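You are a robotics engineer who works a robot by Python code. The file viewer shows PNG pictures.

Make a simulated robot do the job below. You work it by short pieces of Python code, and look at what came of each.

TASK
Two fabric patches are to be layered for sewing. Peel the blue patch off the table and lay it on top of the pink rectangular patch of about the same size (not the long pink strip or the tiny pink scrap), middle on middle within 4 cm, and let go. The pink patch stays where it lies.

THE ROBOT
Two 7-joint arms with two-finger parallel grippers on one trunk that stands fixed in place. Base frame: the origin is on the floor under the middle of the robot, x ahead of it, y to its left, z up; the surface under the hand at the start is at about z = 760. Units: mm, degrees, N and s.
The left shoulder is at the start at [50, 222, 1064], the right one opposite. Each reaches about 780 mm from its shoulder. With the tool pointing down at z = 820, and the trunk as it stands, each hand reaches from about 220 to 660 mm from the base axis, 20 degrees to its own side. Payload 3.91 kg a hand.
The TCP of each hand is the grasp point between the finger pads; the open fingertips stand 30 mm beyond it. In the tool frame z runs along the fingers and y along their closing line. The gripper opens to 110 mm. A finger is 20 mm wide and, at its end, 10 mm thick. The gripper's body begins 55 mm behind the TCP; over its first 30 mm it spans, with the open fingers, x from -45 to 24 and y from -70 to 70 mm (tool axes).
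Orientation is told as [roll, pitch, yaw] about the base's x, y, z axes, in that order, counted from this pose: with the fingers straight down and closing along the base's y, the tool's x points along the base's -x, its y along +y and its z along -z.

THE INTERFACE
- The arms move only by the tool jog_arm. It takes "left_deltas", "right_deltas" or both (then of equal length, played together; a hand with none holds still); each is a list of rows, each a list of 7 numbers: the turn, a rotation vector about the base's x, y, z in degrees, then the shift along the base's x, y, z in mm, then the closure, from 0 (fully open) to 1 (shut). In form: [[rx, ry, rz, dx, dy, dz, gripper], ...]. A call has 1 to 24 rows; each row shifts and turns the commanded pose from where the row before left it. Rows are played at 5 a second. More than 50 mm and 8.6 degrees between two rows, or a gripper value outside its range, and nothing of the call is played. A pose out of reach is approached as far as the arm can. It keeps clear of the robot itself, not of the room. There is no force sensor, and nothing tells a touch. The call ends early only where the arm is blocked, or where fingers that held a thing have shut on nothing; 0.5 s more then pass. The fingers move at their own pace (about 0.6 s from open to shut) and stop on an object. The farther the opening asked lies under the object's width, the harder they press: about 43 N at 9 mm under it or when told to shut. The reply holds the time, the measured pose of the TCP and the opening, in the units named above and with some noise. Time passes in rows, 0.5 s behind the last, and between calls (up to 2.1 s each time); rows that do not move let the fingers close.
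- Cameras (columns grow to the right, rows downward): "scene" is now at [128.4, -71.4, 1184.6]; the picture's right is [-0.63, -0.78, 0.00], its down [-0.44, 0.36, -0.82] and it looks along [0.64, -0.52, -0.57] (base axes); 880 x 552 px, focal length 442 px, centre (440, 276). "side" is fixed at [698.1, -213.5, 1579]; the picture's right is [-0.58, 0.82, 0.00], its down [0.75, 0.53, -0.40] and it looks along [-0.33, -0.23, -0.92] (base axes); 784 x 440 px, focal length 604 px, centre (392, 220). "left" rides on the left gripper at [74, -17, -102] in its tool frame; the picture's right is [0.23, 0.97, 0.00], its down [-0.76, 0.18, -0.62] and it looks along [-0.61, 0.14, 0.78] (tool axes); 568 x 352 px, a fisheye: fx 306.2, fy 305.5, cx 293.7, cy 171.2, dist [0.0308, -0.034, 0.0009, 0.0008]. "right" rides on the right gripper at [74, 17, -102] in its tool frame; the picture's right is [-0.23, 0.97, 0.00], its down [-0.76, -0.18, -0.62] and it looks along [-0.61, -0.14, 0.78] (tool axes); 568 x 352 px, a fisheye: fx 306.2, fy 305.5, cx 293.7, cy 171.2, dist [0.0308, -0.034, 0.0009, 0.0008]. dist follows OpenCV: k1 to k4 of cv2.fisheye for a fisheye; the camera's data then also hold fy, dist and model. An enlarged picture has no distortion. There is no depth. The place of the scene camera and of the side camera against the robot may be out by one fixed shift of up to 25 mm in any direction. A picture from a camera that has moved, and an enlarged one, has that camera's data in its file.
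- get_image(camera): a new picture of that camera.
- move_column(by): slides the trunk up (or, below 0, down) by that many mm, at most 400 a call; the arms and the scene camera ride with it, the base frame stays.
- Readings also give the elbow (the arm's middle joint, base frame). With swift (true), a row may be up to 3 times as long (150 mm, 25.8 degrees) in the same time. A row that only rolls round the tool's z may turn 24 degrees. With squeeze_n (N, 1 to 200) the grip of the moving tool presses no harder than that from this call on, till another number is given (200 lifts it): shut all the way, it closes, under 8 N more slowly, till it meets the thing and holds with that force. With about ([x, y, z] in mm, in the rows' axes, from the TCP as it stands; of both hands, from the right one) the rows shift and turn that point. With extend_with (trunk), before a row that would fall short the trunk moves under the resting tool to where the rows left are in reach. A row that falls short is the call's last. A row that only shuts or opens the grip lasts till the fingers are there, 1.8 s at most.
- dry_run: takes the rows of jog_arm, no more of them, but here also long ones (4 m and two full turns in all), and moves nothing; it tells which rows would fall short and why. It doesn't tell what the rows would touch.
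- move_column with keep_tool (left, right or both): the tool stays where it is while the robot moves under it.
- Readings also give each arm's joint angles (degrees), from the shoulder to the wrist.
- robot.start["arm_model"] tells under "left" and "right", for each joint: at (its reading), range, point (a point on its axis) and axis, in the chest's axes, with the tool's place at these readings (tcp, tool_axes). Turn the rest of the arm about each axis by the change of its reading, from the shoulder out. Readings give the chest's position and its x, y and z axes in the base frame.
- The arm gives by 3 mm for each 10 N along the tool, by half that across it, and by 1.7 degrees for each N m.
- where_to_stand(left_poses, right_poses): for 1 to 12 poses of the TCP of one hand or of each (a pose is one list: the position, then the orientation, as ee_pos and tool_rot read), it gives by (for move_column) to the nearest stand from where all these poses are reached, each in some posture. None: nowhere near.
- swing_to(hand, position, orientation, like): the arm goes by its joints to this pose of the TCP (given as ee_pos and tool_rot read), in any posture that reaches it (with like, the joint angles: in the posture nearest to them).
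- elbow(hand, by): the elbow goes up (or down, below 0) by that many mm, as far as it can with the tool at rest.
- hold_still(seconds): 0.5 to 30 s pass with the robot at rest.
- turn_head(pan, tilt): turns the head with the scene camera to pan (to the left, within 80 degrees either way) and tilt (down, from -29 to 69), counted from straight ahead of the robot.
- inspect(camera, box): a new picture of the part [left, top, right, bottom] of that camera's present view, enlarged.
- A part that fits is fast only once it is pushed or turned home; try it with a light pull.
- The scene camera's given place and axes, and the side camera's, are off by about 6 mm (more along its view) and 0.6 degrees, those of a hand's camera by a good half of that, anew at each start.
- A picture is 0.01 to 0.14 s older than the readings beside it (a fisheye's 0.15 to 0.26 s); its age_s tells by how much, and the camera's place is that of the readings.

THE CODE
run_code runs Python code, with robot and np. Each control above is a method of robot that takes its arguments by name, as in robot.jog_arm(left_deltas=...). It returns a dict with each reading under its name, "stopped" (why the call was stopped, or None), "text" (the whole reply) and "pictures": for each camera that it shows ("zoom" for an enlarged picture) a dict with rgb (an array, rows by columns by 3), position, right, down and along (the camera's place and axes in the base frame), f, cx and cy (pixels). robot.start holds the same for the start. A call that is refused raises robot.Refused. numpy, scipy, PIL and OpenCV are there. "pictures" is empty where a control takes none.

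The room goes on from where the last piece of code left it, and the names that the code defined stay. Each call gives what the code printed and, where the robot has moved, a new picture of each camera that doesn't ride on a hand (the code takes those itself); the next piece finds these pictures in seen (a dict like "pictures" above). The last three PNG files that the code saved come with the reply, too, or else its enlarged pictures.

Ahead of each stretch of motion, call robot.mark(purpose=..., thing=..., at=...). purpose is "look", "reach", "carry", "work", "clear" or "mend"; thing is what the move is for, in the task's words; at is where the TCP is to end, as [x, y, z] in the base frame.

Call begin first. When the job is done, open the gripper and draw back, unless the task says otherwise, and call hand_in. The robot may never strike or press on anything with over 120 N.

Request:
begin()

```text
The code runs in /workdir/runs/start0.
time: 0.0
left_ee_pos: [432.8, -38.4, 984.3]
left_tool_rot: [-0.1, 0.0, 0.0]
left_opening: 110.0
left_joint angles: [97.3, 4.8, -78.4, 79.1, -85.0, 103.3, -104.3]
left_elbow: [342.3, 227.1, 1105.8]
right_ee_pos: [344.7, -438.4, 968.4]
right_tool_rot: [-0.1, 0.0, -0.2]
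right_opening: 109.9
right_joint angles: [2.8, 104.4, 4.5, 107.5, 105.9, -92.5, 18.2]
right_elbow: [65.6, -507.9, 1141.8]
trunk travel left (down, up): [-306.0, 176.0]
chest position: [-0.4, -0.6, 1064.6]
chest axes: [[1.0, 0.0, 0.0], [0.0, 1.0, 0.0], [0.0, 0.0, 1.0]]
head pan, tilt: [-38.9, 34.7]
at 0 s; pictures: scene, side
```

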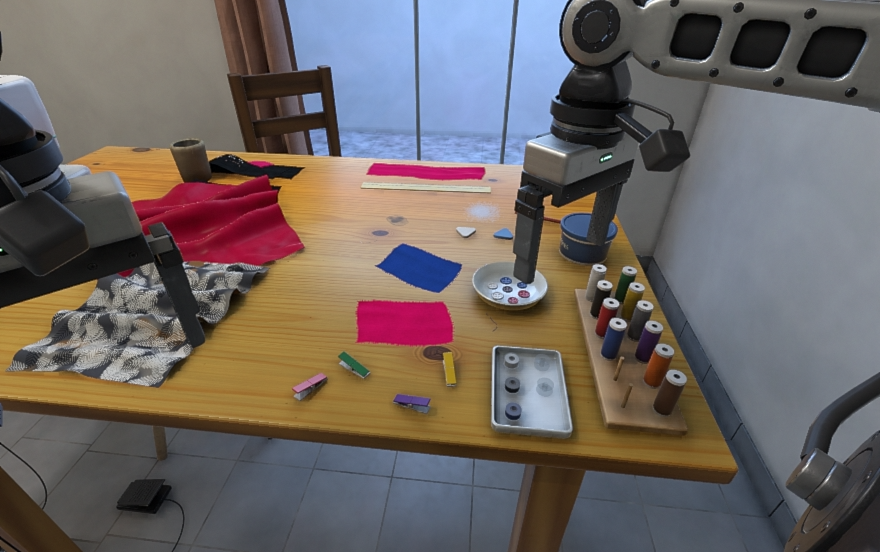

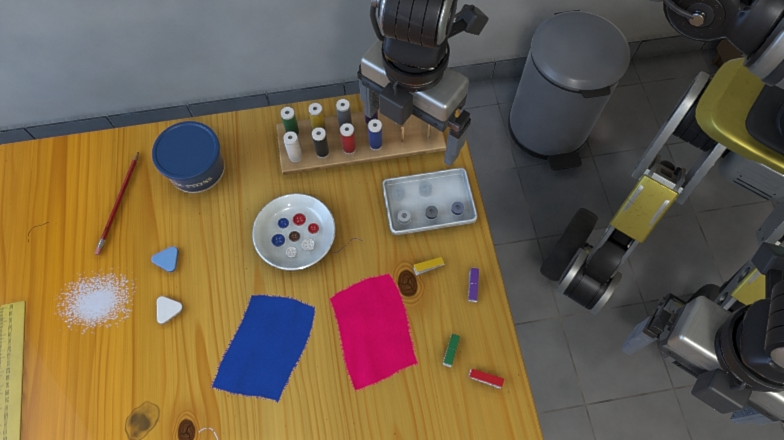

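```python
from PIL import Image
import cv2
S=robot.start
print(S.keys())
for k,v in S['pictures'].items():
    print(k,{a:b for a,b in v.items() if a!='rgb'})
print(S['arm_model'])
z1=robot.inspect(camera='side',box=[190,250,450,420])
Image.fromarray(z1['pictures']['zoom']['rgb']).save('z1.png')
z2=robot.inspect(camera='scene',box=[330,225,510,365])
Image.fromarray(z2['pictures']['zoom']['rgb']).save('z2.png')
for z in (z1,z2): print({a:(b if a!='rgb' else b.shape) for a,b in z['pictures']['zoom'].items()})
```

```text
dict_keys(['stopped', 'text', 'time', 'left_ee_pos', 'left_tool_rot', 'left_opening', 'left_joint angles', 'left_elbow', 'right_ee_pos', 'right_tool_rot', 'right_opening', 'right_joint angles', 'right_elbow', 'trunk travel left (down, up)', 'chest position', 'chest axes', 'head pan, tilt', 'pictures', 'arm_model'])
scene {'position': array([ 128.4,  -71.4, 1184.6]), 'right': array([-0.6279, -0.7783,  0.    ]), 'down': array([-0.4431,  0.3575, -0.8221]), 'along': array([ 0.6398, -0.5162, -0.5693]), 'f': 441.9, 'cx': 440.0, 'cy': 276.0, 'age_s': 0.097}
right {'position': array([ 271.5, -422.5, 1072. ]), 'right': array([ 2.302e-01,  9.732e-01, -7.000e-04]), 'down': array([ 0.7611, -0.1796,  0.6233]), 'along': array([ 0.6064, -0.144 , -0.782 ]), 'f': 306.2, 'cx': 293.7, 'cy': 171.2, 'fy': 305.5, 'dist': array([ 0.0308, -0.034 ,  0.0009,  0.0008]), 'model': 'fisheye', 'age_s': 0.227}
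left {'position': array([ 359.5,  -54.7, 1087.4]), 'right': array([-0.227 ,  0.9739, -0.0011]), 'down': array([0.7611, 0.1781, 0.6237]), 'along': array([ 0.6076,  0.1407, -0.7817]), 'f': 306.2, 'cx': 293.7, 'cy': 171.2, 'fy': 305.5, 'dist': array([ 0.0308, -0.034 ,  0.0009,  0.0008]), 'model': 'fisheye', 'age_s': 0.177}
side {'position': array([ 698.1, -213.5, 1579. ]), 'right': array([-0.5784,  0.8157,  0.    ]), 'down': array([ 0.7468,  0.5296, -0.4023]), 'along': array([-0.3281, -0.2327, -0.9155]), 'f': 604.4, 'cx': 392.0, 'cy': 220.0, 'age_s': 0.091}
{'left': {'at': [97.29, 4.8, -78.38, 79.15, -85.01, 103.32, -104.34], 'range': [[-66.0, 170.0], [-23.0, 147.0], [-147.0, 147.0], [2.0, 144.0], [-164.0, 164.0], [-115.0, 115.0], [-172.0, 172.0]], 'point': [[50.0, 157.8, 0.0], [50.0, 222.2, 0.0], [138.2, 229.7, 11.3], [345.3, 227.6, 41.9], [386.7, 146.1, 64.8], [433.9, -38.6, 109.9], [433.9, -38.6, 54.9]], 'axis': [[0.0, -1.0, 0.0], [-0.127, 0.0, 0.9919], [-0.9884, -0.0837, -0.1265], [0.1411, -0.2008, -0.9694], [-0.2409, 0.9428, -0.2304], [0.9689, 0.2476, 0.0], [0.0, -0.0001, 1.0]], 'slides': [False, False, False, False, False, False, False], 'tcp': [433.8, -38.6, -80.1], 'tool_axes': [[-1.0, 0.0002, 0.0], [0.0002, 1.0, 0.0001], [0.0, 0.0001, -1.0]]}, 'right': {'at': [2.76, 104.4, 4.47, 107.53, 105.9, -92.46, 18.16], 'range': [[-66.0, 170.0], [-23.0, 147.0], [-147.0, 147.0], [2.0, 144.0], [-164.0, 164.0], [-115.0, 115.0], [-172.0, 172.0]], 'point': [[50.0, -157.8, 0.0], [50.0, -222.2, 0.0], [48.9, -308.7, 22.2], [66.3, -510.1, 76.4], [159.5, -499.9, 85.8], [345.5, -439.1, 94.2], [345.5, -439.1, 39.2]], 'axis': [[0.0, -1.0, 0.0], [-0.9988, 0.0, -0.0482], [-0.012, -0.9686, 0.2485], [-0.1244, 0.248, 0.9607], [0.9497, 0.3102, 0.0429], [0.3105, -0.9506, 0.0004], [0.0001, -0.0004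, -1.0]], 'slides': [False, False, False, False, False, False, False], 'tcp': [345.6, -439.2, -95.8], 'tool_axes': [[-1.0, 0.0013, -0.0001], [0.0013, 1.0, -0.0004], [0.0001, -0.0004, -1.0]]}}
{'position': array([ 698.1, -213.5, 1579. ]), 'right': array([-0.5784,  0.8157,  0.    ]), 'down': array([ 0.7468,  0.5296, -0.4023]), 'along': array([-0.3281, -0.2327, -0.9155]), 'f': 1564.4, 'cx': 578.4, 'cy': -77.6, 'age_s': 0.091, 'rgb': (440, 784, 3)}
{'position': array([ 128.4,  -71.4, 1184.6]), 'right': array([-0.6279, -0.7783,  0.    ]), 'down': array([-0.4431,  0.3575, -0.8221]), 'along': array([ 0.6398, -0.5162, -0.5693]), 'f': 1742.3, 'cx': 518.9, 'cy': 201.1, 'age_s': 0.097, 'rgb': (552, 880, 3)}
at 0 s; pictures: z1.png, z2.png
```

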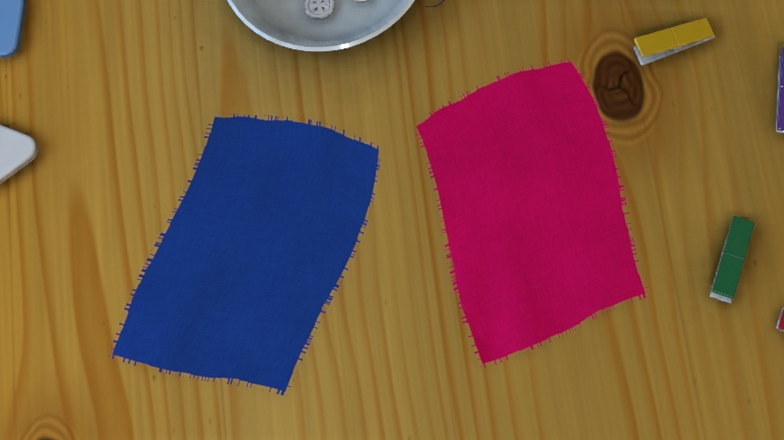

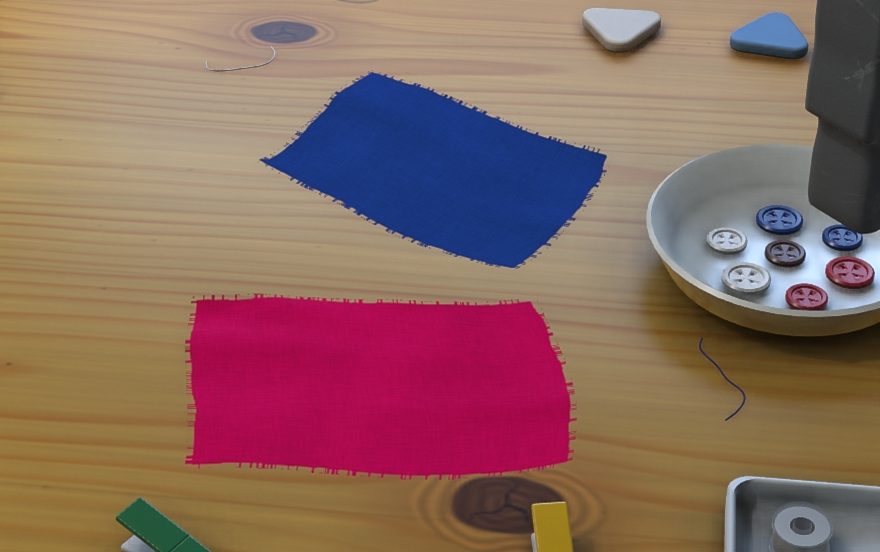

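```python
def ray(p,u,v):
    if p.get('model')=='fisheye':
        K=np.array([[p['f'],0,p['cx']],[0,p['fy'],p['cy']],[0,0,1.]])
        x,y=cv2.fisheye.undistortPoints(np.array([[[u,v]]],float),K,np.array(p['dist']))[0,0]
    else:
        x=(u-p['cx'])/p['f']; y=(v-p['cy'])/p.get('fy',p['f'])
    d=p['right']*x+p['down']*y+p['along']
    return np.array(p['position'],float),d/np.linalg.norm(d)
def onz(p,u,v,z=760):
    o,d=ray(p,u,v); return o+d*(z-o[2])/d[2]
def tri(rs):
    A=np.zeros((3,3));b=np.zeros(3)
    for o,d in rs:
        M=np.eye(3)-np.outer(d,d);A+=M;b+=M@o
    x=np.linalg.solve(A,b)
    return x,[np.linalg.norm(np.cross(x-o,d)) for o,d in rs]
def proj(p,X):
    d=np.array(X,float)-p['position']; c=np.array([d@p['right'],d@p['down'],d@p['along']])
    if p.get('model')=='fisheye':
        K=np.array([[p['f'],0,p['cx']],[0,p['fy'],p['cy']],[0,0,1.]])
        return cv2.fisheye.distortPoints(np.array([[c[:2]/c[2]]]),K,np.array(p['dist']))[0,0]
    return np.array([p['cx']+p['f']*c[0]/c[2],p['cy']+p['f']*c[1]/c[2]])
np.set_printoptions(precision=1,suppress=True)
a=z1['pictures']['zoom'];b=z2['pictures']['zoom']
pairs={'b1':((215,118),(606,156)),'b2':((379,149),(516,267)),'b3':((285,393),(263,160)),'b4':((113,354),(372,72)),
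'p1':((418,127),(531,302)),'p2':((571,62),(570,461)),'p3':((644,294),(193,463)),'p4':((484,363),(196,300))}
for k,(u,v) in pairs.items():
    print(k,onz(a,*u),onz(b,*v),tri([ray(a,*u),ray(b,*v)]))
r=robot.get_image(camera='right');l=robot.get_image(camera='left')
R0=r['pictures']['right'];L0=l['pictures']['left']
Image.fromarray(R0['rgb']).resize((1136,704),Image.LANCZOS).save('r.png')
Image.fromarray(L0['rgb']).resize((1136,704),Image.LANCZOS).save('l.png')
```

```text
b1 [ 613.  -515.4  760. ] [ 608.7 -508.7  760. ] (array([ 613.4, -515.2,  755.7]), [np.float64(1.8117846515002616), np.float64(1.8117846515003373)])
b2 [ 575.1 -432.1  760. ] [ 569.8 -426.   760. ] (array([ 575.1, -432.1,  754.7]), [np.float64(1.5502598086469785), np.float64(1.550259808646873)])
b3 [ 702.1 -392.4  760. ] [ 701.7 -388.2  760. ] (array([ 702.7, -390.8,  759.1]), [np.float64(1.8216584056823306), np.float64(1.8216584056823641)])
b4 [ 738.  -476.2  760. ] [ 734.4 -469.8  760. ] (array([ 739. , -475.2,  756.8]), [np.float64(2.087717240665046), np.float64(2.087717240665197)])
p1 [ 553.3 -422.5  760. ] [ 548.1 -416.2  760. ] (array([ 553.2, -422.3,  754.7]), [np.float64(1.6635118544588512), np.float64(1.6635118544588379)])
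p2 [ 475.4 -376.5  760. ] [ 469.1 -369.4  760. ] (array([ 474.4, -376.2,  753.1]), [np.float64(1.777213835120418), np.float64(1.7772138351204254)])
p3 [ 556.4 -272.4  760. ] [ 551.6 -265.6  760. ] (array([ 556.3, -270.4,  754.8]), [np.float64(2.4696172606244184), np.float64(2.469617260624331)])
p4 [ 632.1 -319.2  760. ] [ 632.3 -313.8  760. ] (array([ 632.9, -316.9,  759.2]), [np.float64(2.540485217325711), np.float64(2.540485217325715)])
at 0 s; pictures: r.png, l.png
```

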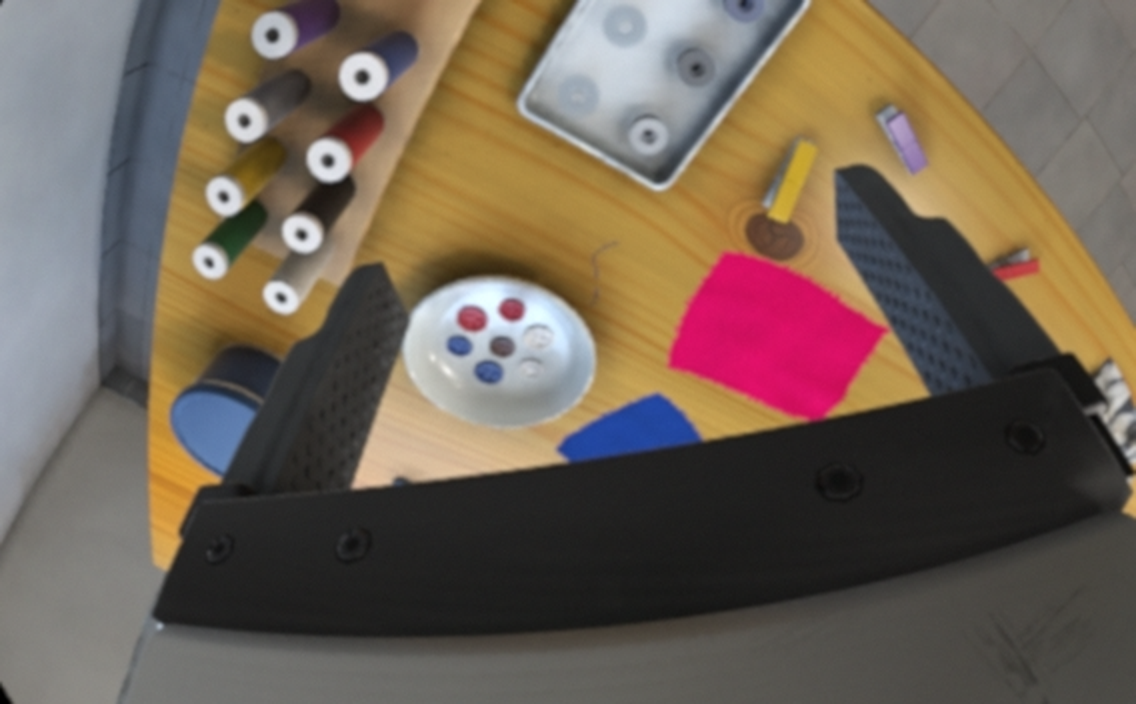

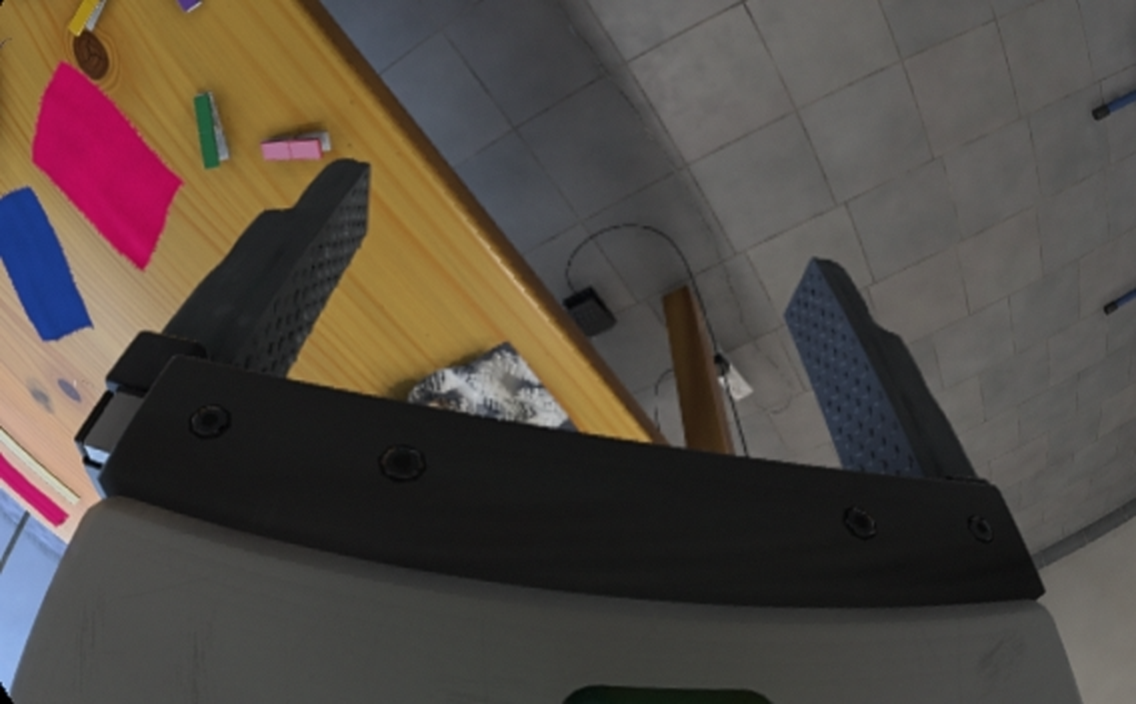

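```python
h=lambda u:((u[0]+.5)/2-.5,(u[1]+.5)/2-.5)
RR={'p2':(724,253),'p3':(888,330),'p1':(669,363),'b2':(660,395),'b1':(558,450)}
LL={'p2':(63,61),'p1':(33,160),'p3':(182,183),'p4':(143,269),'b2':(29,187),'b3':(92,326),'b4':(44,340)}
for k in pairs:
    rs=[]
    if k in RR: rs.append(ray(R0,*h(RR[k]))); print(k,'R',onz(R0,*h(RR[k])))
    if k in LL: rs.append(ray(L0,*h(LL[k]))); print(k,'L',onz(L0,*h(LL[k])))
    if len(rs)==2: print('   tri',tri(rs))
zr=robot.inspect(camera='right',box=[260,90,470,240]);zl=robot.inspect(camera='left',box=[0,0,180,180])
Image.fromarray(zr['pictures']['zoom']['rgb']).save('zr.png');Image.fromarray(zl['pictures']['zoom']['rgb']).save('zl.png')
z3=robot.inspect(camera='scene',box=[365,235,475,300]);Image.fromarray(z3['pictures']['zoom']['rgb']).save('z3.png')
```

```text
b1 R [ 610.5 -526.5  760. ]
b2 R [ 570.8 -441.4  760. ]
b2 L [ 562.  -451.2  760. ]
   tri (array([ 557.6, -440.2,  770.9]), [np.float64(2.0806817983979715), np.float64(2.0806817983980106)])
b3 L [ 692.6 -413.1  760. ]
b4 L [ 726.7 -492.8  760. ]
p1 R [ 542.8 -430.8  760. ]
p1 L [ 537.8 -439.2  760. ]
   tri (array([ 534.3, -430.4,  768.3]), [np.float64(0.977616132856624), np.float64(0.9776161328565561)])
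p2 R [ 465.4 -385.4  760. ]
p2 L [ 459.5 -389.9  760. ]
   tri (array([ 459.8, -385.7,  765.5]), [np.float64(1.9171474465412206), np.float64(1.9171474465413005)])
p3 R [ 550.  -275.2  760. ]
p3 L [ 543.6 -286.   760. ]
   tri (array([ 539.5, -279.9,  769.8]), [np.float64(1.3243768382466263), np.float64(1.3243768382468202)])
p4 L [ 620.8 -335.2  760. ]
at 0 s; pictures: zr.png, zl.png, z3.png
```

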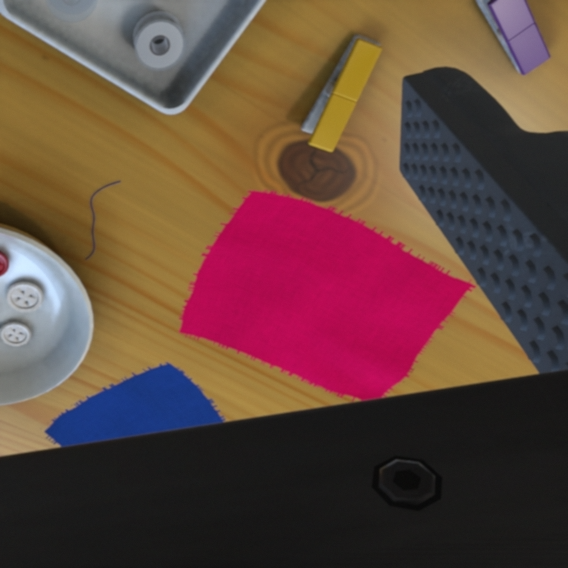

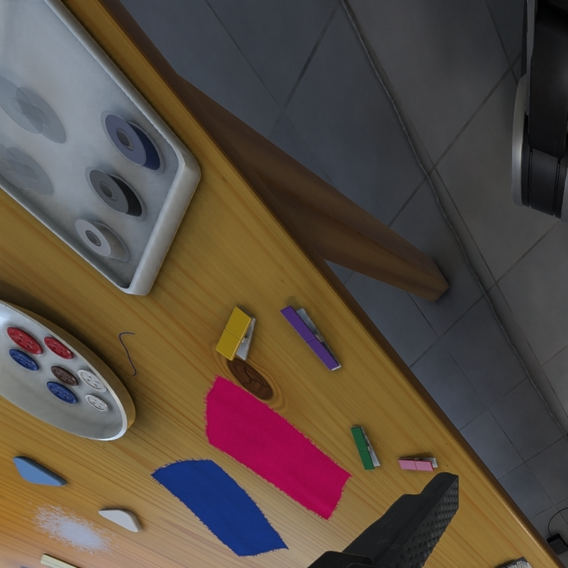

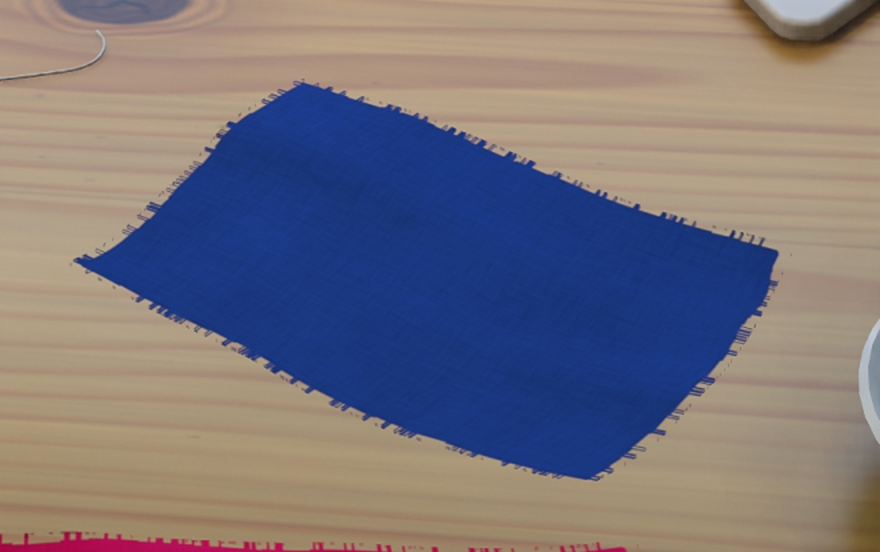

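```python
from scipy.spatial.transform import Rotation as Rot
def rpy(R): return R.as_euler('xyz',degrees=True)
def ori(yaw,lean):  # lean about the closing axis; >0 tips the fingers toward the yawed +x
    return Rot.from_euler('z',yaw,degrees=True)*Rot.from_euler('y',-lean,degrees=True)
for yaw in (-70,20):
    for lean in (0,8,12,16,20,25):
        R=ori(yaw,lean); tip=np.array([603,-475,765.]); tcp=tip+R.apply([0,0,30])
        try:
            w=robot.where_to_stand(right_poses=[list(tcp)+list(rpy(R))]); print(yaw,lean,w['text'][:200])
        except Exception as e: print(yaw,lean,e)
f1=robot.inspect(camera='scene',box=[490,190,630,295])['pictures']['zoom'];Image.fromarray(f1['rgb']).save('f1.png')
f2=robot.inspect(camera='side',box=[400,100,520,180])['pictures']['zoom'];Image.fromarray(f2['rgb']).save('f2.png')
f3=robot.inspect(camera='scene',box=[120,270,260,360])['pictures']['zoom'];Image.fromarray(f3['rgb']).save('f3.png')
```

```text
-70 0 by: None
-70 8 by: None
-70 12 by: None
-70 16 by: None
-70 20 by: None
-70 25 by: -100.0
20 0 by: None
20 8 by: None
20 12 by: None
20 16 by: None
20 20 by: -100.0
20 25 by: -100.0
at 0 s; pictures: scene, side, f1.png, f2.png, f3.png
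```

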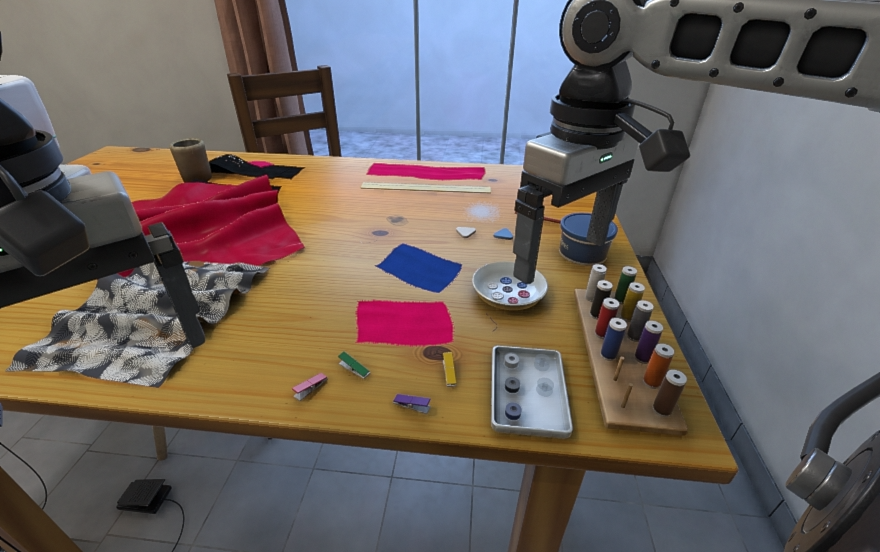

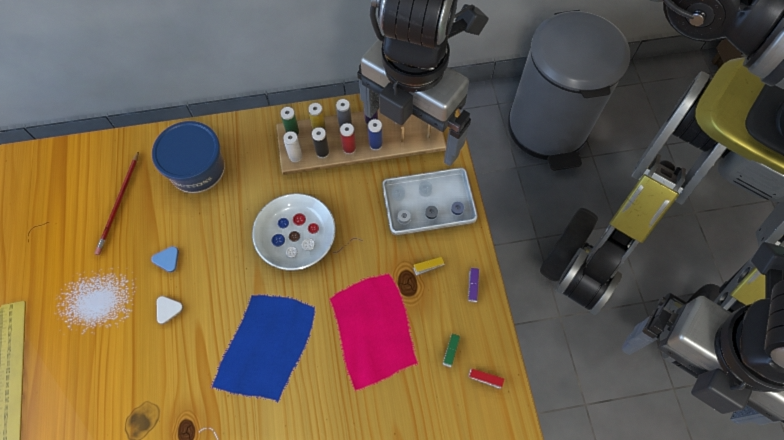

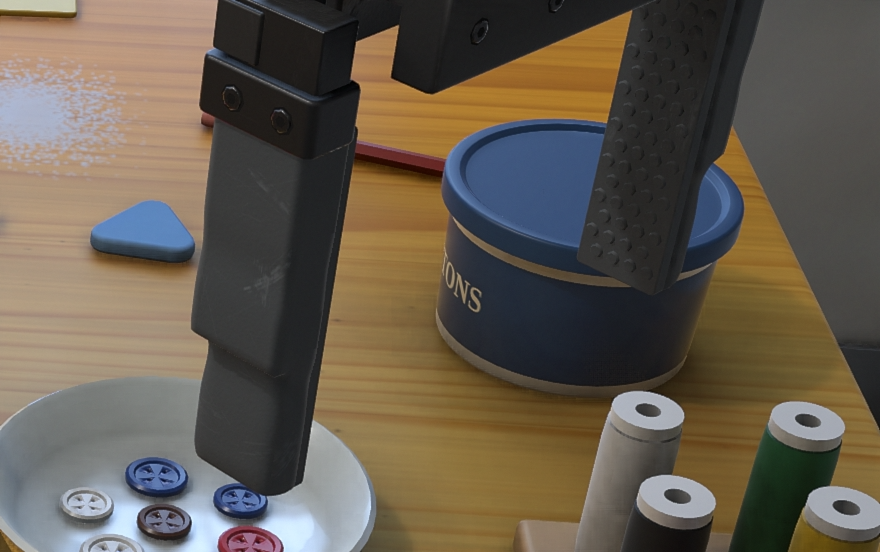

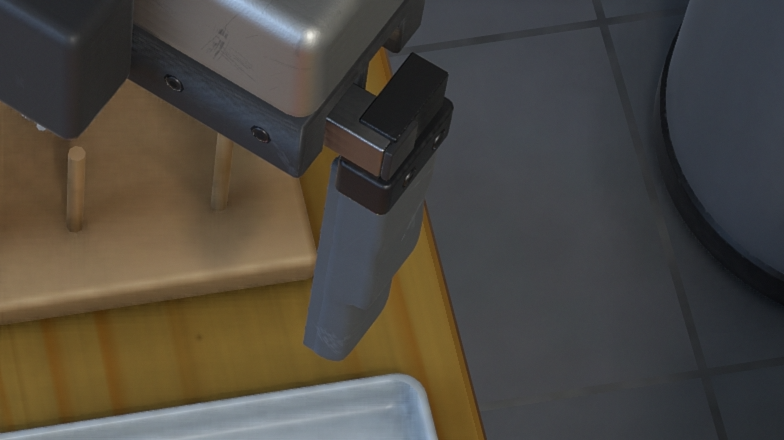

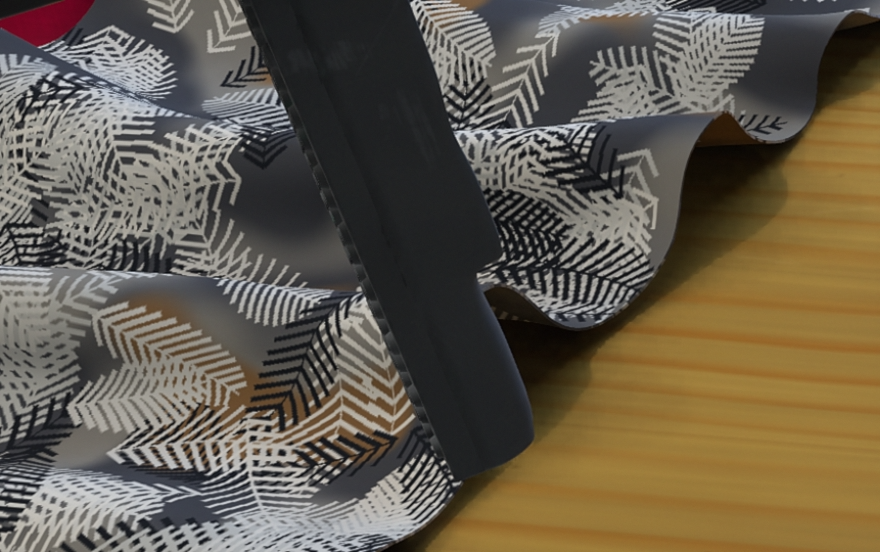

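```python
from scipy.optimize import least_squares
print(r.keys()); 
tR=np.array([345.0,-439.1,968.6]); tL=np.array([433.1,-38.8,984.4])
known=[('scene',f1,(578,260),tR+[10,-55,-30]),('scene',f1,(655,294),tR+[-10,-55,-30]),('scene',f1,(302,484),tR+[-10,55,-30]),
('side',f2,(304,344),tR+[10,55,-30]),('scene',f3,(456,483),tL+[-10,-55,-30]),
('right',R0,h((383,263)),tR+[-10,-55,-30]),('right',R0,h((409,320)),tR+[10,-55,-30]),('right',R0,h((836,170)),tR+[-10,55,-30]),('right',R0,h((836,237)),tR+[10,55,-30]),
('left',L0,h((370,163)),tL+[-10,-55,-30]),('left',L0,h((367,232)),tL+[10,-55,-30]),('left',L0,h((812,258)),tL+[-10,55,-30]),('left',L0,h((785,316)),tL+[10,55,-30])]
for c,p,u,X in known: print(c,u,proj(p,X))
ZR=zr['pictures']['zoom'];ZL=zl['pictures']['zoom']
obs=[]
for k,(u,v) in pairs.items(): obs+= [('side',a,u,k),('scene',b,v,k)]
for k,u in {'p2':(250,192),'p3':(472,286),'p1':(182,330),'b2':(168,363),'b1':(45,432)}.items(): obs.append(('right',ZR,u,k))
for k,u in {'p2':(218,376),'p3':(350,476),'p1':(207,440),'p4':(329,518),'b2':(211,460),'b1':(152,474),'b3':(287,547),'b4':(239,556)}.items(): obs.append(('left',ZL,u,k))
cams=['scene','side','right','left']
def fix(c,p,x):
    i=cams.index(c); q=dict(p); dp=x[3+6*i:6+6*i]; dr=x[6+6*i:9+6*i]
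    T=p.get('T',Rot.identity())
    Rr=Rot.from_rotvec(np.radians(T.apply(dr)))
    q['position']=p['position']+T.apply(dp)+(x[:3] if i<2 else 0)
    for n in('right','down','along'): q[n]=Rr.apply(p[n])
    return q
def BA():
    names=sorted({o[3] for o in obs})
    def res(x):
        o=list(x[:3]/14)
        for i in range(4):
            s=1 if i<2 else .55
            o+=list(x[3+6*i:6+6*i]/(4*s))+list(x[6+6*i:9+6*i]/(.4*s))
        for c,p,u,X in known+obs:
            sg=0.8
            if isinstance(X,str): j=names.index(X); X=x[27+3*j:30+3*j]
            O,d=ray(fix(c,p,x),*u); o+=list(np.cross(X-O,d)/sg)
        return np.array(o)
    x0=np.r_[np.zeros(27),np.concatenate([[onz(o[1],*o[2]) for o in obs if o[3]==n][0] for n in names])]
    s=least_squares(res,x0); sd=np.sqrt(np.diag(np.linalg.inv(s.jac.T@s.jac)))
    print('cost',s.cost,'shift',s.x[:3]); print(s.x[3:27].reshape(4,6))
    P={n:s.x[27+3*j:30+3*j] for j,n in enumerate(names)}
    for j,n in enumerate(names): print(n,P[n],sd[27+3*j:30+3*j])
    return s.x,P
X,P=BA()
for yaw in (-70,20):
    for lean in (8,12,16,20,25):
        R=ori(yaw,lean); tip=np.array([603,-475,765.]); tcp=tip+R.apply([0,0,30])
        d=robot.dry_run(right_deltas=[list(R.as_rotvec(degrees=True))+list(tcp-tR)+[0.6]]); print(yaw,lean,d['text'][:500])
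```

```text
dict_keys(['stopped', 'text', 'taken', 'pictures'])
scene (578, 260) [671.  224.6]
scene (655, 294) [752.9 260.6]
scene (302, 484) [417.9 446.2]
side (304, 344) [284.9 259.6]
scene (456, 483) [601.6 451.4]
right (191.25, 131.25) [188.4 129.2]
right (204.25, 159.75) [202.9 159.1]
right (417.75, 84.75) [402.3  84.4]
right (417.75, 118.25) [404.1 119.7]
left (184.75, 81.25) [184.3  84.7]
left (183.25, 115.75) [182.7 120.1]
left (405.75, 128.75) [398.9 129.2]
left (392.25, 157.75) [384.5 159.1]
cost 38.88376876532481 shift [-10.2 -13.5   7.8]
[[-1.1 -1.5 -1.2 -0.3  0.2  0.1]
 [ 0.3  0.4  1.8  0.1  0.1  0.1]
 [ 2.6 -4.3 -6.1 -0.1  0.1 -0.1]
 [ 3.1 -1.4 -3.1 -0.1 -0.2  0.1]]
b1 [ 602.  -529.7  762.7] [1.5 1.4 1.8]
b2 [ 563.7 -446.7  761.6] [1.2 1.  1.6]
b3 [ 690.9 -405.7  764.7] [1.7 1.3 2. ]
b4 [ 728.1 -489.6  763.1] [2.  1.6 2.2]
p1 [ 540.  -436.3  762.4] [1.1 1.  1.6]
p2 [ 463.  -390.8  760.8] [0.9 0.8 1.4]
p3 [ 545.  -284.5  762.1] [1.1 0.8 1.5]
p4 [ 621.3 -331.1  763.1] [1.4 1.  1.8]
-70 8 right hand would fall short: row 1 (row 1: joint 1, 2 at its end (1 is at the shoulder); short by 64.0 mm and 15.0 degrees; the last pose is in reach with the trunk moved by -50.0 mm; with extend_with the robot looks for a place from which the rows are in reach)
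-70 12 right hand would fall short: row 1 (row 1: joint 1, 2 at its end (1 is at the shoulder); short by 58.0 mm and 13.0 degrees; another posture of the arm reaches the last pose; with extend_with the robot looks for a place from which the rows are in reach)
-70 16 right hand would fall short: row 1 (row 1: joint 1, 2 at its end (1 is at the shoulder); short by 52.0 mm and 12.0 degrees; another posture of the arm reaches the last pose; with extend_with the robot looks for a place from which the rows are in reach)
-70 20 right hand would fall short: row 1 (row 1: joint 1, 2 at its end (1 is at the shoulder); short by 48.0 mm and 11.0 degrees; another posture of the arm reaches the last pose; with extend_with the robot looks for a place from which the rows are in reach)
-70 25 right hand would fall short: row 1 (row 1: joint 1, 2 at its end (1 is at the shoulder); short by 45.0 mm and 10.0 degrees; another posture of the arm reaches the last pose; with extend_with the robot looks for a place from which the rows are in reach)
20 8 right hand would fall short: row 1 (row 1: joint 1, 2, 5 at its end (1 is at the shoulder); short by 64.0 mm and 4.0 degrees; the last pose is in reach with the trunk moved by -50.0 mm; with extend_with the robot looks for a place from which the rows are in reach)
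20 12 right hand would fall short: row 1 (row 1: joint 1, 2, 5 at its end (1 is at the shoulder); short by 56.0 mm and 4.0 degrees; another posture of the arm reaches the last pose; with extend_with the robot looks for a place from which the rows are in reach)
20 16 right hand would fall short: row 1 (row 1: joint 1, 5 at its end (1 is at the shoulder); short by 49.0 mm and 4.0 degrees; another posture of the arm reaches the last pose; with extend_with the robot looks for a place from which the rows are in reach)
20 20 right hand would fall short: row 1 (row 1: joint 1, 5 at its end (1 is at the shoulder); short by 41.0 mm and 4.0 degrees; another posture of the arm reaches the last pose; with extend_with the robot looks for a place from which the rows are in reach)
20 25 right hand would fall short: row 1 (row 1: joint 1, 5 at its end (1 is at the shoulder); short by 35.0 mm and 4.0 degrees; another posture of the arm reaches the last pose; with extend_with the robot looks for a place from which the rows are in reach)
at 0 s; pictures: scene, side
```

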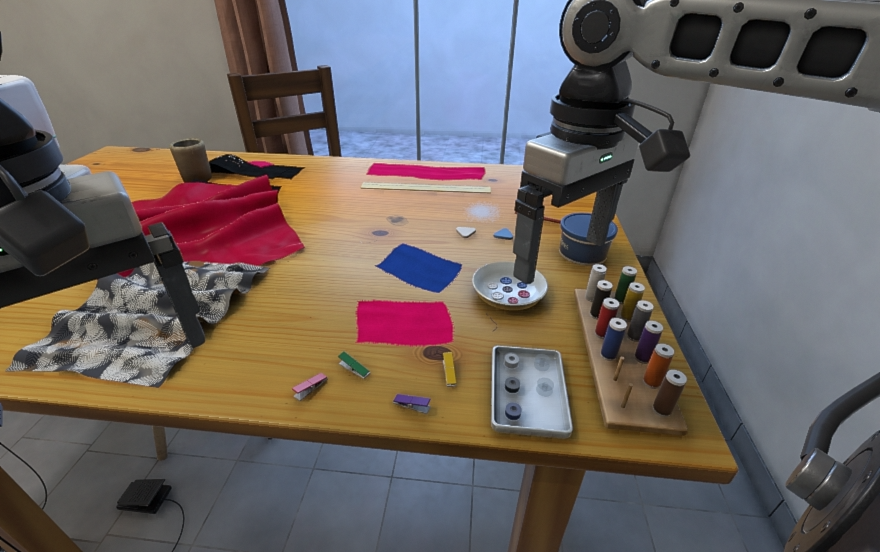

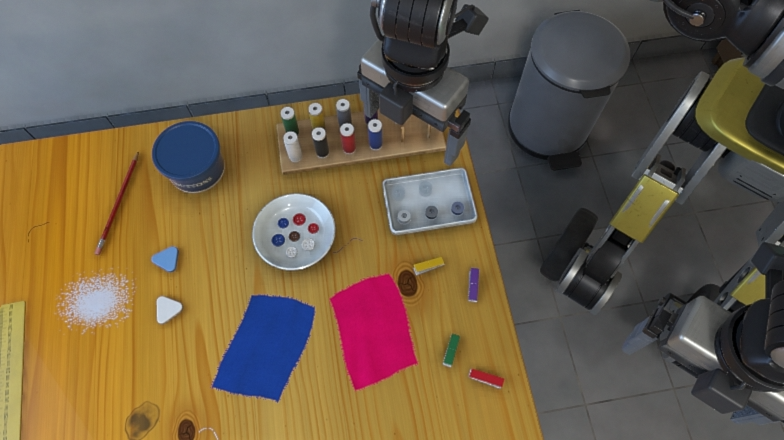

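```python
M=S['arm_model']['right']; q0=np.array(M['at']); lim=np.array(M['range']); chest=np.array(S['chest position'])
def fk(q,ch=None):
    ch=chest if ch is None else ch
    Rm=np.eye(3);t=np.zeros(3);pts=[]
    for i in range(7):
        p=np.array(M['point'][i]);ax=np.array(M['axis'][i]);ax=ax/np.linalg.norm(ax)
        pts.append(Rm@p+t+ch)
        Ri=Rot.from_rotvec(ax*np.radians(q[i]-q0[i])).as_matrix()
        t=t+Rm@(p-Ri@p);Rm=Rm@Ri
    T=Rm@np.array(M['tool_axes']).T
    return Rm@np.array(M['tcp'])+t+ch,Rot.from_matrix(T@np.diag([-1,1,-1.])),pts
def ik(p,R,qs,w=0.002):
    def f(q):
        a_,b_,_=fk(q); return np.r_[a_-p,(b_*R.inv()).as_rotvec(degrees=True)*3,(q-qs)*w]
    s=least_squares(f,np.clip(qs,lim[:,0]+3,lim[:,1]-3),bounds=(lim[:,0]+2,lim[:,1]-2)); return s.x,np.linalg.norm(s.fun[:6])
for lean in (12,15,18,22):
  R=ori(-70,lean); tip=np.array([609,-480,761.]); tcp=tip+R.apply([0,0,30])
  for qs in ([70,45,0,30,90,-90,0],[60,40,40,30,60,-90,0],[90,45,-30,30,120,-90,0]):
    q,e=ik(tcp,R,np.array(qs,float)); q2,e2=ik(tcp+[0,0,80],R,q)
    R3=ori(-36,lean); q3,e3=ik(np.array([533,-372,765.])+R3.apply([0,0,30]),R3,q2)
    print(lean,q,round(e,1),fk(q)[2][3],'|',q2,round(e2,1),'|',q3,round(e3,1))
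sc=fix('scene',S['pictures']['scene'],X);sd=fix('side',S['pictures']['side'],X)
print('bowl',tri([ray(sc,510,284),ray(sd,293,232)]),'tin',tri([ray(sc,588,226),ray(sd,186,150)]),'spool',tri([ray(sc,599,268),ray(sd,290,138)]))
```

```text
12 [ 77.5  23.7 -38.1   7.8  32.8 -76.2  52.8] 2.8 [ 324.  -330.9 1019.7] | [ 81.5  27.3 -38.5  18.4  32.4 -89.1  54.3] 0.0 | [ 48.1  45.1 -38.8  81.3  48.7 -95.2  54.2] 0.0
12 [ 76.6  22.  -10.9   7.8   6.4 -76.8  51. ] 2.8 [ 324.  -330.9 1019.7] | [ 79.6  23.5 -11.2  18.4   6.1 -90.5  50.2] 0.0 | [  38.4   27.7   -9.8   81.3   22.9 -106.8   38. ] 0.0
12 [ 79.3  24.9 -70.2   7.8  63.8 -74.6  54.3] 2.8 [ 324.  -330.9 1019.6] | [ 86.   30.1 -71.1  18.3  62.8 -85.5  57.6] 0.0 | [ 69.2  54.2 -74.7  81.3  67.7 -80.9  63.1] 0.0
15 [ 73.2  26.9 -42.9  18.9  35.8 -79.2  58.1] 0.0 [ 313.8 -345.4 1000. ] | [ 77.8  30.7 -42.8  28.8  35.8 -91.   59.2] 0.0 | [ 49.4  48.1 -44.2  84.4  49.9 -91.6  58.1] 0.0
15 [ 70.6  22.   -8.3  18.9   3.2 -81.1  52.7] 0.0 [ 317.4 -331.8  991.3] | [ 73.8  23.5  -8.5  28.8   3.  -93.8  51.3] 0.0 | [  36.1   26.2   -7.8   84.4   19.1 -105.9   37.2] 0.0
15 [ 78.   29.4 -75.6  18.9  65.4 -75.3  61.4] 0.0 [ 313.5 -352.1 1013.4] | [ 85.2  34.4 -75.9  28.8  64.6 -85.3  64. ] 0.0 | [ 71.7  55.6 -79.7  84.4  66.5 -77.9  66.5] 0.0
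18 [ 68.9  29.1 -40.8  28.2  32.  -81.5  62.1] 0.0 [ 303.7 -355.9  982.8] | [ 74.5  31.9 -40.6  35.3  32.2 -92.3  61.6] 0.0 | [ 46.6  48.  -41.8  87.3  45.9 -91.3  59.1] 0.0
18 [ 65.4  21.9  -7.1  28.2   0.9 -83.8  54.2] 0.0 [ 309.8 -331.5  967.3] | [ 70.1  23.1  -7.5  35.4   0.7 -95.2  52.1] 0.0 | [  34.    25.6   -7.1   87.4   16.6 -104.5   37.4] 0.0
18 [ 76.   32.9 -73.9  28.2  60.4 -76.2  67.3] 0.0 [ 303.4 -368.5 1006.9] | [ 83.4  36.6 -73.7  35.3  60.2 -85.9  67.9] 0.0 | [ 69.5  56.3 -77.7  87.3  62.2 -77.7  68.9] 0.0
22 [ 65.2  30.3 -39.5  35.8  27.8 -82.8  65.8] 0.0 [ 295.  -362.1  967.9] | [ 71.1  32.8 -39.   41.9  28.3 -93.3  64.3] 0.0 | [ 43.8  48.3 -40.4  90.9  41.5 -90.2  60.9] 0.0
22 [ 60.9  21.4  -6.7  35.8  -1.9 -85.   56. ] 0.0 [ 302.2 -329.4  947. ] | [ 66.2  22.7  -7.1  41.9  -2.1 -95.9  53.2] 0.0 | [  31.4   25.4   -6.9   90.9   13.9 -102.3   38.1] 0.0
22 [ 73.9  35.3 -72.4  35.8  54.7 -76.8  72.7] 0.0 [ 295.2 -379.1  999.7] | [ 81.2  38.5 -71.7  41.9  55.  -86.4  72. ] 0.0 | [ 67.2  57.2 -76.2  90.9  56.7 -77.2  72.2] 0.0
bowl (array([ 495.6, -538.5,  776.4]), [np.float64(0.06711887186784586), np.float64(0.06711887186800193)]) tin (array([ 495.4, -732.6,  817.7]), [np.float64(0.21466237247290484), np.float64(0.21466237247285647)]) spool (array([ 394.8, -616.4,  827.9]), [np.float64(0.04819823612802855), np.float64(0.04819823612782329)])
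at 0 s; pictures: none, as the robot has not moved
```

```python
def mask(rgb,which):
    hsv=cv2.cvtColor(rgb,cv2.COLOR_RGB2HSV);H,Sa,V=[hsv[...,i].astype(int) for i in range(3)]
    m=((H>104)&(H<122)&(Sa>150)&(V>35)) if which=='b' else ((H>158)&(H<176)&(Sa>170)&(V>50))
    m=cv2.morphologyEx(m.astype(np.uint8),cv2.MORPH_OPEN,np.ones((5,5),np.uint8));return m
def outline(p,which,z=762):
    cs,_=cv2.findContours(mask(p['rgb'],which),cv2.RETR_EXTERNAL,cv2.CHAIN_APPROX_NONE)
    c=max(cs,key=cv2.contourArea)[:,0]
    W=np.array([onz(p,u,v,z)[:2] for u,v in c],np.float32);m=cv2.moments(W)
    return W,np.array([m['m10'],m['m01']])/m['m00'],np.degrees(.5*np.arctan2(2*m['mu11'],m['mu20']-m['mu02'])),m['m00']
af=fix('side',a,X)
for w in 'bp':
    W,c,ang,ar=outline(af,w);u=np.array([np.cos(np.radians(ang)),np.sin(np.radians(ang))]);n=np.array([-u[1],u[0]])
    s=(W-c)@u;t=(W-c)@n;print(w,c,ang,ar,cv2.minAreaRect(W),s[abs(t)<8].min(),s[abs(t)<8].max(),t[abs(s)<8].min(),t[abs(s)<8].max())
R=ori(-71,16);tcp=np.array([610,-480,761.])+R.apply([0,0,30+75])
for q3 in (-90,-75,-60,-40,-20,0):
    q,e=ik(tcp,R,np.array([80,35,q3,35,-q3*.85,-88,65.]))
    path=[fk(q0+(q-q0)*t) for t in np.linspace(0,1,9)]
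    print(q,[tuple(int(v) for v in p[0]-p[1].apply([0,0,30])) for p in path])
```

```text
b [ 643.6 -467.5] 8.408162756468343 12723.672635999508 ((644.300048828125, -466.4553527832031), (146.33322143554688, 98.45306396484375), 16.131898880004883) -73.50129327488206 73.76527924368989 -46.95878622774369 48.87736117139512
p [ 539.8 -362.3] 43.42506917682738 12837.398877610452 ((539.733154296875, -361.0440673828125), (147.2126922607422, 98.76921081542969), 50.82167434692383) -73.79293108616903 73.71037954350753 -47.40430793689232 48.84894685133102
[ 87.2  38.3 -88.1  40.   73.1 -83.8  73.8] [(345, -439, 938), (360, -476, 907), (379, -496, 865), (404, -498, 821), (435, -487, 784), (472, -470, 760), (514, -457, 757), (558, -453, 779), (603, -460, 833)]
[ 82.3  37.7 -74.1  40.   62.3 -87.5  72.2] [(345, -439, 938), (363, -480, 913), (383, -506, 876), (408, -514, 835), (440, -508, 799), (477, -492, 775), (518, -476, 770), (561, -464, 787), (603, -460, 833)]
[ 77.7  36.2 -60.2  40.   51.2 -91.   70. ] [(345, -439, 938), (366, -484, 918), (387, -515, 886), (413, -529, 848), (445, -527, 813), (482, -513, 789), (522, -494, 782), (563, -475, 795), (603, -460, 833)]
[ 72.5  32.7 -41.9  40.   35.7 -94.8  65.9] [(345, -439, 938), (371, -489, 925), (394, -527, 899), (420, -548, 866), (451, -551, 833), (487, -539, 807), (527, -516, 796), (566, -488, 804), (603, -460, 833)]
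[ 68.9  28.  -24.1  40.   19.3 -97.5  60.6] [(345, -439, 938), (377, -494, 932), (402, -539, 914), (428, -567, 885), (458, -575, 852), (493, -564, 825), (531, -538, 809), (568, -501, 811), (603, -460, 833)]
[ 67.2  22.3  -6.9  40.1   2.  -98.7  54.6] [(345, -439, 938), (383, -499, 941), (411, -551, 930), (436, -587, 906), (464, -601, 874), (496, -592, 842), (533, -561, 821), (569, -515, 817), (603, -460, 833)]
at 0 s; pictures: none, as the robot has not moved
```

```python
R=ori(-72,16);g=np.array([606,-480,761.])+R.apply([0,0,30])
for hh in (130,150):
  for q3 in (-55,-40,-25):
    q,e=ik(g+R.apply([0,0,hh]),R,np.array([80,35,q3,35,-q3*.85,-88,65.]))
    path=[fk(q0+(q-q0)*t) for t in np.linspace(0,1,9)]
    print(hh,q,round(e,1),[(int(p[0][0]),int(p[0][1]),int(min((p[0]+p[1].apply([0,s,-30]))[2] for s in(-65,65)))) for p in path])
rv=R.as_rotvec(degrees=True);end=g+R.apply([0,0,50])
for via in ([350,-400,880],[380,-400,870],[370,-350,880],[400,-439,870],[345,-439,870]):
    via=np.array(via,float)
    d=robot.dry_run(right_deltas=[list(rv*.3)+list(via-tR)+[.3],list(rv*.7)+list(end-via)+[.6]]);print(via,d['text'][:160])
```

```text
130 [  79.9   37.2  -55.    47.    48.  -100.4   72.5] 0.0 [(345, -439, 938), (361, -483, 919), (380, -513, 889), (404, -527, 857), (437, -524, 830), (475, -509, 816), (516, -487, 819), (556, -462, 842), (592, -438, 885)]
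130 [  75.7   34.1  -41.6   47.    36.4 -103.6   68.8] 0.0 [(345, -439, 938), (364, -486, 925), (384, -521, 899), (408, -538, 869), (440, -539, 843), (477, -526, 827), (517, -501, 828), (557, -470, 847), (592, -438, 885)]
130 [  72.4   30.1  -28.6   47.    24.  -106.1   64.4] 0.0 [(345, -439, 938), (367, -489, 930), (388, -528, 909), (413, -550, 881), (443, -554, 855), (480, -541, 837), (519, -515, 835), (558, -479, 851), (592, -438, 885)]
150 [  81.8   37.   -54.9   48.    48.1 -102.9   72.8] 0.0 [(345, -439, 938), (361, -483, 920), (379, -512, 892), (404, -525, 861), (436, -522, 837), (475, -506, 826), (516, -483, 832), (556, -457, 858), (590, -432, 905)]
150 [  77.4   33.9  -41.6   48.    36.4 -106.1   69.1] 0.0 [(345, -439, 938), (363, -486, 926), (383, -519, 901), (407, -536, 873), (439, -536, 849), (477, -522, 836), (517, -497, 840), (557, -466, 863), (590, -432, 905)]
150 [  74.2   29.9  -28.8   48.    24.  -108.7   64.5] 0.0 [(345, -439, 938), (367, -489, 931), (387, -527, 911), (412, -548, 885), (443, -551, 861), (479, -538, 846), (519, -510, 847), (558, -474, 866), (590, -432, 905)]
[ 350. -400.  880.] right hand would fall short: row 2 (row 2: joint 1, 2 at its end (1 is at the shoulder); short by 36.0 mm and 7.0 degrees; another posture of the arm reaches th
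[ 380. -400.  870.] right hand would fall short: row 2 (row 2: joint 1, 2 at its end (1 is at the shoulder); short by 36.0 mm and 8.0 degrees; another posture of the arm reaches th
[ 370. -350.  880.] right hand would fall short: row 2 (row 2: joint 1, 2 at its end (1 is at the shoulder); short by 37.0 mm and 7.0 degrees; another posture of the arm reaches th
[ 400. -439.  870.] right hand would fall short: row 2 (row 2: joint 1, 2 at its end (1 is at the shoulder); short by 35.0 mm and 9.0 degrees; another posture of the arm reaches th
[ 345. -439.  870.] every row is in reach
at 0 s; pictures: scene, side
```

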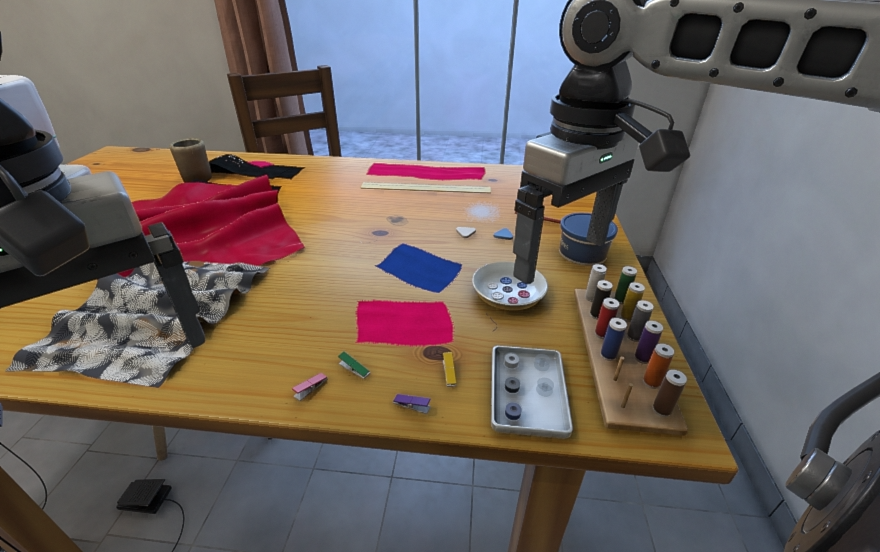

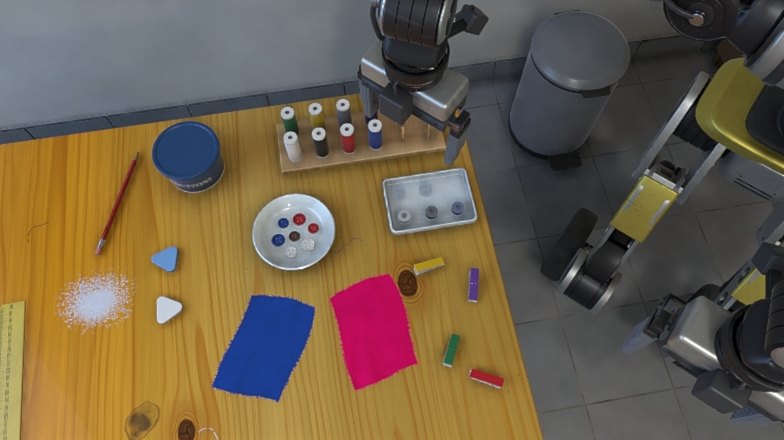

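```python
Rg=ori(-72,16);tipg=np.array([606,-479,761.]);hov=tipg+Rg.apply([0,0,180])
q,e=ik(hov,Rg,np.array([77,34,-42,48,36,-106,69.]))
robot.mark(purpose='reach',thing='blue patch',at=[float(v) for v in tipg+Rg.apply([0,0,30])])
m=robot.swing_to(hand='right',position=[float(v) for v in hov],orientation=[float(v) for v in rpy(Rg)],like=[float(v) for v in q]);print(hov,rpy(Rg));print(m['text'])
R1=robot.get_image(camera='right')['pictures']['right'];Image.fromarray(R1['rgb']).resize((1136,704),Image.LANCZOS).save('r.png')
```

```text
[ 590.7 -431.8  934. ] [  0. -16. -72.]
time: 3.0
left_ee_pos: [432.9, -38.2, 984.2]
left_tool_rot: [-0.1, 0.0, 0.0]
left_opening: 110.0
left_joint angles: [97.4, 4.8, -78.3, 79.1, -85.0, 103.4, -104.4]
left_elbow: [346.7, 224.9, 1105.8]
right_ee_pos: [591.3, -431.3, 933.1]
right_tool_rot: [-0.1, -16.1, -72.1]
right_opening: 109.9
right_joint angles: [76.8, 33.2, -39.3, 48.3, 34.1, -106.9, 68.5]
right_elbow: [304.3, -374.1, 1020.8]
trunk travel left (down, up): [-306.0, 176.0]
chest position: [0.7, 0.9, 1064.7]
chest axes: [[1.0, 0.0, -0.0001], [0.0, 1.0, -0.0001], [0.0001, 0.0001, 1.0]]
head pan, tilt: [-38.9, 34.7]
at 3 s; pictures: scene, side, r.png
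```

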